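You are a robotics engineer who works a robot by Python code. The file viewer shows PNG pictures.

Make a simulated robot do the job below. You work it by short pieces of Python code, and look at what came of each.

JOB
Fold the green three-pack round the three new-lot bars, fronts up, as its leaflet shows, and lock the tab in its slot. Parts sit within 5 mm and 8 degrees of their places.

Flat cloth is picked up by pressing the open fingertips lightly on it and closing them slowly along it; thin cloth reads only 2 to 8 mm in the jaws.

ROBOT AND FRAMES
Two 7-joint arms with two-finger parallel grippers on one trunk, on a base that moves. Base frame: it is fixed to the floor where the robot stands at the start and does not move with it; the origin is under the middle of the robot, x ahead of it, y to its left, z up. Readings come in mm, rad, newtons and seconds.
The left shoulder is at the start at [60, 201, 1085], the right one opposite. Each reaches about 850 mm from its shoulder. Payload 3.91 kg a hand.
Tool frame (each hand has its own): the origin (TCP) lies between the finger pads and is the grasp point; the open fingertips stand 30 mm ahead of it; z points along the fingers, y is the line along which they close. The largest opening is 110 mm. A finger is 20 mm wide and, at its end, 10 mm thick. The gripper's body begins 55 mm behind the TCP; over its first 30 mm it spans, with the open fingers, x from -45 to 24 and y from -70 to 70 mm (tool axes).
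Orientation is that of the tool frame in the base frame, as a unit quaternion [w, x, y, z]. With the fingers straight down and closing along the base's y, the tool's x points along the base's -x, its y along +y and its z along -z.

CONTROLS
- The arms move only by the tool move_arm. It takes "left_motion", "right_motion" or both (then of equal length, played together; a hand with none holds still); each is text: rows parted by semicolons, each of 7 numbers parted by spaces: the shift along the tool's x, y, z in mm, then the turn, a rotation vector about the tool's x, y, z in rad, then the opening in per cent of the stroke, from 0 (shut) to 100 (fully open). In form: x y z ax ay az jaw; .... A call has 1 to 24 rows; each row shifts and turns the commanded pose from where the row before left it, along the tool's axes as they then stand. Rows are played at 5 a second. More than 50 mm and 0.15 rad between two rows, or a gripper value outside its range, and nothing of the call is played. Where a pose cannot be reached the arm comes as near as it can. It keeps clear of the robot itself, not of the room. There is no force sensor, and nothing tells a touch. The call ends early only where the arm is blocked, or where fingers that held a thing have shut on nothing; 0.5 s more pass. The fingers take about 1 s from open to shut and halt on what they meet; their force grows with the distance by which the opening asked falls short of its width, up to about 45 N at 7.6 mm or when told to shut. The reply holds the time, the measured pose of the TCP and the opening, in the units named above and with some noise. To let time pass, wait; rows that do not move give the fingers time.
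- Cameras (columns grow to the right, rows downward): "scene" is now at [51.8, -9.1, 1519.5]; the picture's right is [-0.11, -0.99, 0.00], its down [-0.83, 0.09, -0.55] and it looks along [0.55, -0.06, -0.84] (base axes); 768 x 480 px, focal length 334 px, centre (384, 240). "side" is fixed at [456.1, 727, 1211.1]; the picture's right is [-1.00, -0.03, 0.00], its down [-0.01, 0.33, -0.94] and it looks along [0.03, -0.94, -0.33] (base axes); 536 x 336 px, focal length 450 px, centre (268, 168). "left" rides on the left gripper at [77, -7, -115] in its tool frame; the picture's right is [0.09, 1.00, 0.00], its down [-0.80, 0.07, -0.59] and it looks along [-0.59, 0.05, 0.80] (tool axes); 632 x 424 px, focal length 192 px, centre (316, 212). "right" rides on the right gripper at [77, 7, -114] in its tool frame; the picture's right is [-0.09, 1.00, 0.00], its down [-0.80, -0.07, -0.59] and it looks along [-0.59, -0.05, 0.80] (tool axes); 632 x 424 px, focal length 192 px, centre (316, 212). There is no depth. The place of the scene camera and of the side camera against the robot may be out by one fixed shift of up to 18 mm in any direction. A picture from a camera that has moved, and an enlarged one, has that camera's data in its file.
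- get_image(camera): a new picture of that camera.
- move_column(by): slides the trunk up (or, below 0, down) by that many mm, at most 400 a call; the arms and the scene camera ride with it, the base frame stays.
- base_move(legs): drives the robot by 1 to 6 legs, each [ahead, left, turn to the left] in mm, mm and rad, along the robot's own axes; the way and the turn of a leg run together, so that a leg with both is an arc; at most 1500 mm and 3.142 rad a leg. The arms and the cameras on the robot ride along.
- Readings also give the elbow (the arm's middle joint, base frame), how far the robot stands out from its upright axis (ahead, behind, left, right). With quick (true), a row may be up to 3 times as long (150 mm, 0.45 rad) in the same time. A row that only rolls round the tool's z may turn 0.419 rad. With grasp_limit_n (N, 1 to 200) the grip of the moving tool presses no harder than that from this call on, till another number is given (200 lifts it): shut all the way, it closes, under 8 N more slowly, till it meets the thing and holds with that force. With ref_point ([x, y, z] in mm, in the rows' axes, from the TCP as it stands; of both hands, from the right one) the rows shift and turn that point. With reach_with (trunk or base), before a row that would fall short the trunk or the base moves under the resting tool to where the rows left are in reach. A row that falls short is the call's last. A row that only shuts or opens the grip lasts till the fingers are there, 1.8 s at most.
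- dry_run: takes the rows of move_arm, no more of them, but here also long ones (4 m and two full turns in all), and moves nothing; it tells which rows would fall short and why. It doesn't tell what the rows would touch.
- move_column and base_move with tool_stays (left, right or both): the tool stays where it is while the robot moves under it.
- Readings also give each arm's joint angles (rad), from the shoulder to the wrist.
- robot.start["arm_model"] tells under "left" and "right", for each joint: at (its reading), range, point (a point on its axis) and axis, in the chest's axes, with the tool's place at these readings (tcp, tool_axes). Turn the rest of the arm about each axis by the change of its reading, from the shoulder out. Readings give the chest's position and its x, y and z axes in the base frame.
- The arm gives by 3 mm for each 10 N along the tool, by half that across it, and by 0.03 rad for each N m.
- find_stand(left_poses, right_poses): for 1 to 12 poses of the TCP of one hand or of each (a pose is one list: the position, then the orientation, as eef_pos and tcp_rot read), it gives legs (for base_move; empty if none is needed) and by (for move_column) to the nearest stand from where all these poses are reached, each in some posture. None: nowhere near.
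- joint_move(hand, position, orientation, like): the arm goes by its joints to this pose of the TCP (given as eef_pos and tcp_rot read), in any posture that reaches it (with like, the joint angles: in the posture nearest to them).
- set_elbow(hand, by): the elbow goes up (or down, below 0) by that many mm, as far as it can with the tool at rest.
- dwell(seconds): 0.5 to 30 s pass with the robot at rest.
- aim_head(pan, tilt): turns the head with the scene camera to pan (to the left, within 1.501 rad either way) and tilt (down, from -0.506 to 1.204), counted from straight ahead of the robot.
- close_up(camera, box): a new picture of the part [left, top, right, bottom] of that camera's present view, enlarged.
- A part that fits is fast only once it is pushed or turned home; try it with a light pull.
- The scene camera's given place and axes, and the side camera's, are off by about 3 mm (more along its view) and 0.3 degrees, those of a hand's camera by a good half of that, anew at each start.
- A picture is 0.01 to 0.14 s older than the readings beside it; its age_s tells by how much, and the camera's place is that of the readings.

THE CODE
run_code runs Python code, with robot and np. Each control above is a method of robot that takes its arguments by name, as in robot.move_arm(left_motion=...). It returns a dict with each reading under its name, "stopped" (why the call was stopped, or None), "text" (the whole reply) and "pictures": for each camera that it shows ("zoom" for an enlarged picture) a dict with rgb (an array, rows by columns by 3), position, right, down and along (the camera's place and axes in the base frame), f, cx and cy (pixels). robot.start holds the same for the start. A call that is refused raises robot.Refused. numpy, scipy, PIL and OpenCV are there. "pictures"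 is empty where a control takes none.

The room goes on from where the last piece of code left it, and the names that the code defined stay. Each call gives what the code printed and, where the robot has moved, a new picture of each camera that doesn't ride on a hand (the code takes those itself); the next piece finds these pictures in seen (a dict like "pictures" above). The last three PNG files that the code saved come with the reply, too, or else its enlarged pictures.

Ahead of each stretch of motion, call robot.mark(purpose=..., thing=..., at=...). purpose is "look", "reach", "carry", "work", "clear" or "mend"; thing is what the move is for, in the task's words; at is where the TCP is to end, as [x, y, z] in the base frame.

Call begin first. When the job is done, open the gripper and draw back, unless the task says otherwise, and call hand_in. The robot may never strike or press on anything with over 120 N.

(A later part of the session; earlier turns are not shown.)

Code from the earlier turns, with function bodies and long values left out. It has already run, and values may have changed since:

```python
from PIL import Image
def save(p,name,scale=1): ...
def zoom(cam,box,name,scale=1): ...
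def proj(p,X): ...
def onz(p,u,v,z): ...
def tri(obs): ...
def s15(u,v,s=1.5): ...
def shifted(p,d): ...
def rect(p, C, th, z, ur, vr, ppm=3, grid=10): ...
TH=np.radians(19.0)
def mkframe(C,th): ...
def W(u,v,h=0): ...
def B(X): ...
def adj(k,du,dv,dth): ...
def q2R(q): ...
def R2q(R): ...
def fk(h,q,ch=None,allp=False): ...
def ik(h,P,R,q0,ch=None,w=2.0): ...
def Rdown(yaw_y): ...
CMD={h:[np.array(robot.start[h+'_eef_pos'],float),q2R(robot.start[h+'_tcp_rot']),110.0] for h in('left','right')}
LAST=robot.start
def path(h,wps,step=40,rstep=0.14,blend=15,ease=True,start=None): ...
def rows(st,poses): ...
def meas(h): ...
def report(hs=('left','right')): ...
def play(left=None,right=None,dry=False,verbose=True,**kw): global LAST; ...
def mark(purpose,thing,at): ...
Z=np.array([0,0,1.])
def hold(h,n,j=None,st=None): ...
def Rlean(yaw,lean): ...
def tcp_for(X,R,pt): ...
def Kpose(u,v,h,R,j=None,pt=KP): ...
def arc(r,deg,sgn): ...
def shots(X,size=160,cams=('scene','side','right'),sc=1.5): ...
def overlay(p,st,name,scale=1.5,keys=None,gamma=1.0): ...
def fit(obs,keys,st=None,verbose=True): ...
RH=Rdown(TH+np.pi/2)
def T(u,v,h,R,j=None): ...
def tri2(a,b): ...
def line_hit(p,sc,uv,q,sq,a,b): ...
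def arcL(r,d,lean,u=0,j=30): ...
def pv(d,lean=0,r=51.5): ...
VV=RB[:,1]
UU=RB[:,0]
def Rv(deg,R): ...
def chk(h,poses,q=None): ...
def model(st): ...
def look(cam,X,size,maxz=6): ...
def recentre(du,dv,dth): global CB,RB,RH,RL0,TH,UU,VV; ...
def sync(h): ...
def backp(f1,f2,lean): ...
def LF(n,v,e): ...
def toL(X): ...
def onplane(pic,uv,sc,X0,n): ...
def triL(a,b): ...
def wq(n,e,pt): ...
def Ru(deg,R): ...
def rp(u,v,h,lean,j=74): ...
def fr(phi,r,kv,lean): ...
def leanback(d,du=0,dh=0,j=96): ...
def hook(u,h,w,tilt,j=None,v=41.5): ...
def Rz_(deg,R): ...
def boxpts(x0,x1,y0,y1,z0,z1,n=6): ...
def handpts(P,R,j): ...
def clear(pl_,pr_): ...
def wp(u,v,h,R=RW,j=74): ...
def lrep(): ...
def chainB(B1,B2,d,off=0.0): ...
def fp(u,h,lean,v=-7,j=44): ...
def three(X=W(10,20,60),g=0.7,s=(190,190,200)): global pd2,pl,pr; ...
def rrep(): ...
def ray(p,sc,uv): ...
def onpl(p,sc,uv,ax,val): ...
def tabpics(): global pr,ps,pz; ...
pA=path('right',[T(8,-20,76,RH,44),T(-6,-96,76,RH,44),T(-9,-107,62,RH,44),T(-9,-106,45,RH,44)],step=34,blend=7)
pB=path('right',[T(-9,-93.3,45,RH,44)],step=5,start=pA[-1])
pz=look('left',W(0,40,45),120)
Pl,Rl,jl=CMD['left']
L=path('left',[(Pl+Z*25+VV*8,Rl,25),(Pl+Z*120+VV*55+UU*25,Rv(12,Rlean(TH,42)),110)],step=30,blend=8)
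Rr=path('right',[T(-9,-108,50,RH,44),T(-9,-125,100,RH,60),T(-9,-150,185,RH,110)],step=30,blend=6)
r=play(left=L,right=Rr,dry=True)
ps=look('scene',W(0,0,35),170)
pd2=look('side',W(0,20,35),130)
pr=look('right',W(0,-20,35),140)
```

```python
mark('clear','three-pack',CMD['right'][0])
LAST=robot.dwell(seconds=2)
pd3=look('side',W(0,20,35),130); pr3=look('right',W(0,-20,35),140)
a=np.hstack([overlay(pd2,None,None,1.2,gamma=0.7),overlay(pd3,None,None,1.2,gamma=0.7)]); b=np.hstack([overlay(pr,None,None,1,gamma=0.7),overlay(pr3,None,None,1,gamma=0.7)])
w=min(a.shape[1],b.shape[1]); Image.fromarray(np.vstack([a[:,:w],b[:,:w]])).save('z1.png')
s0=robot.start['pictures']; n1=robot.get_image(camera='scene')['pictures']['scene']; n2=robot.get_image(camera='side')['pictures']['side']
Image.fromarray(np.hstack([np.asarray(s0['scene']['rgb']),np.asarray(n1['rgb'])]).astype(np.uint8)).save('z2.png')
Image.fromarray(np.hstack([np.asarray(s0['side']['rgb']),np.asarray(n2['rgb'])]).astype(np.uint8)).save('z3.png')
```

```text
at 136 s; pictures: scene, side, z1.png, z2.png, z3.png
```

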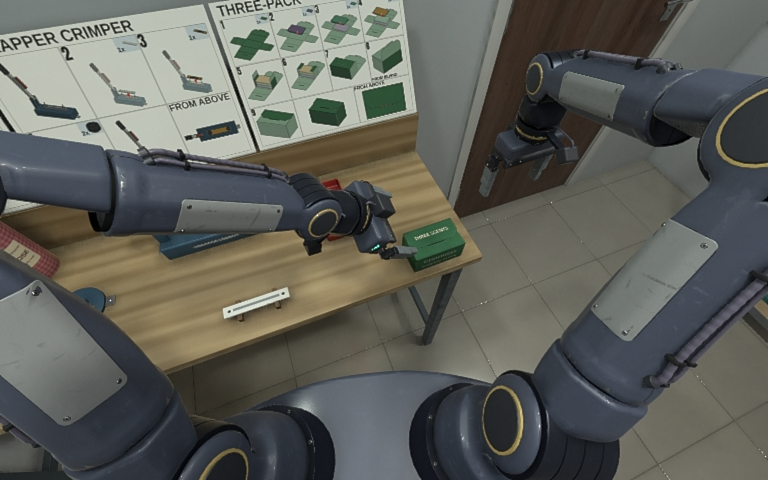

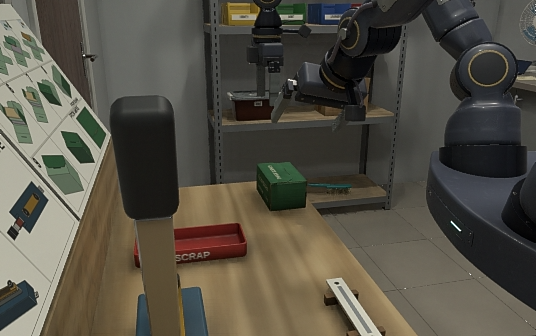

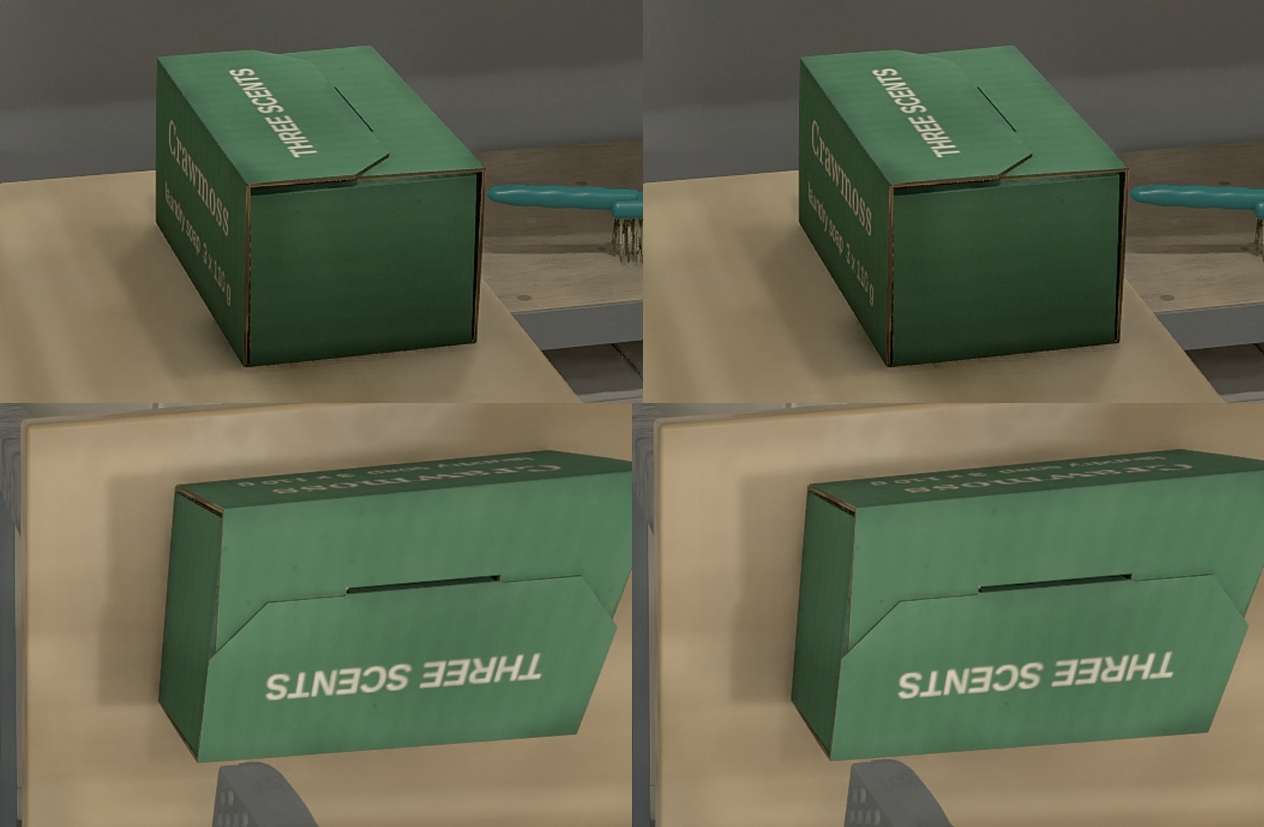

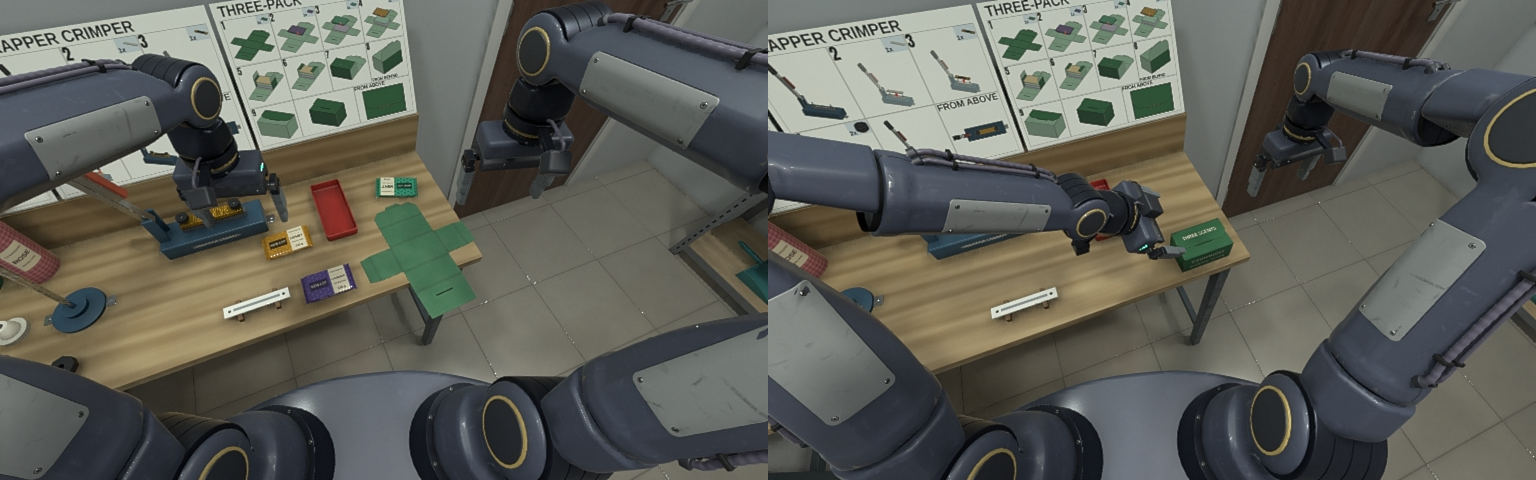

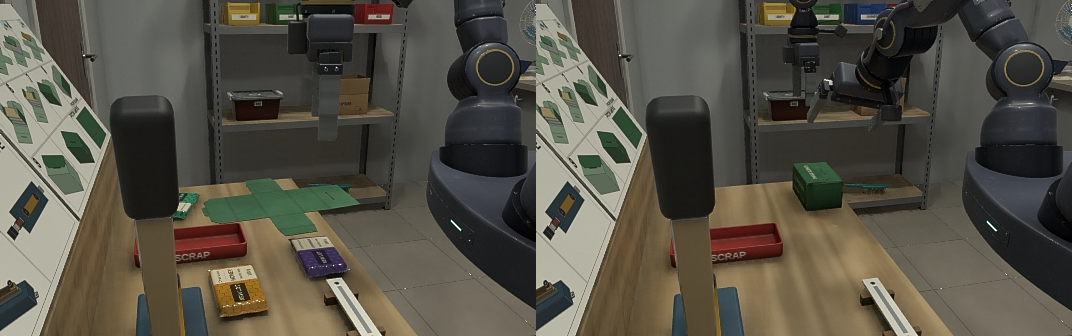

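Request:
hand_in()

```text
Handed in.
```

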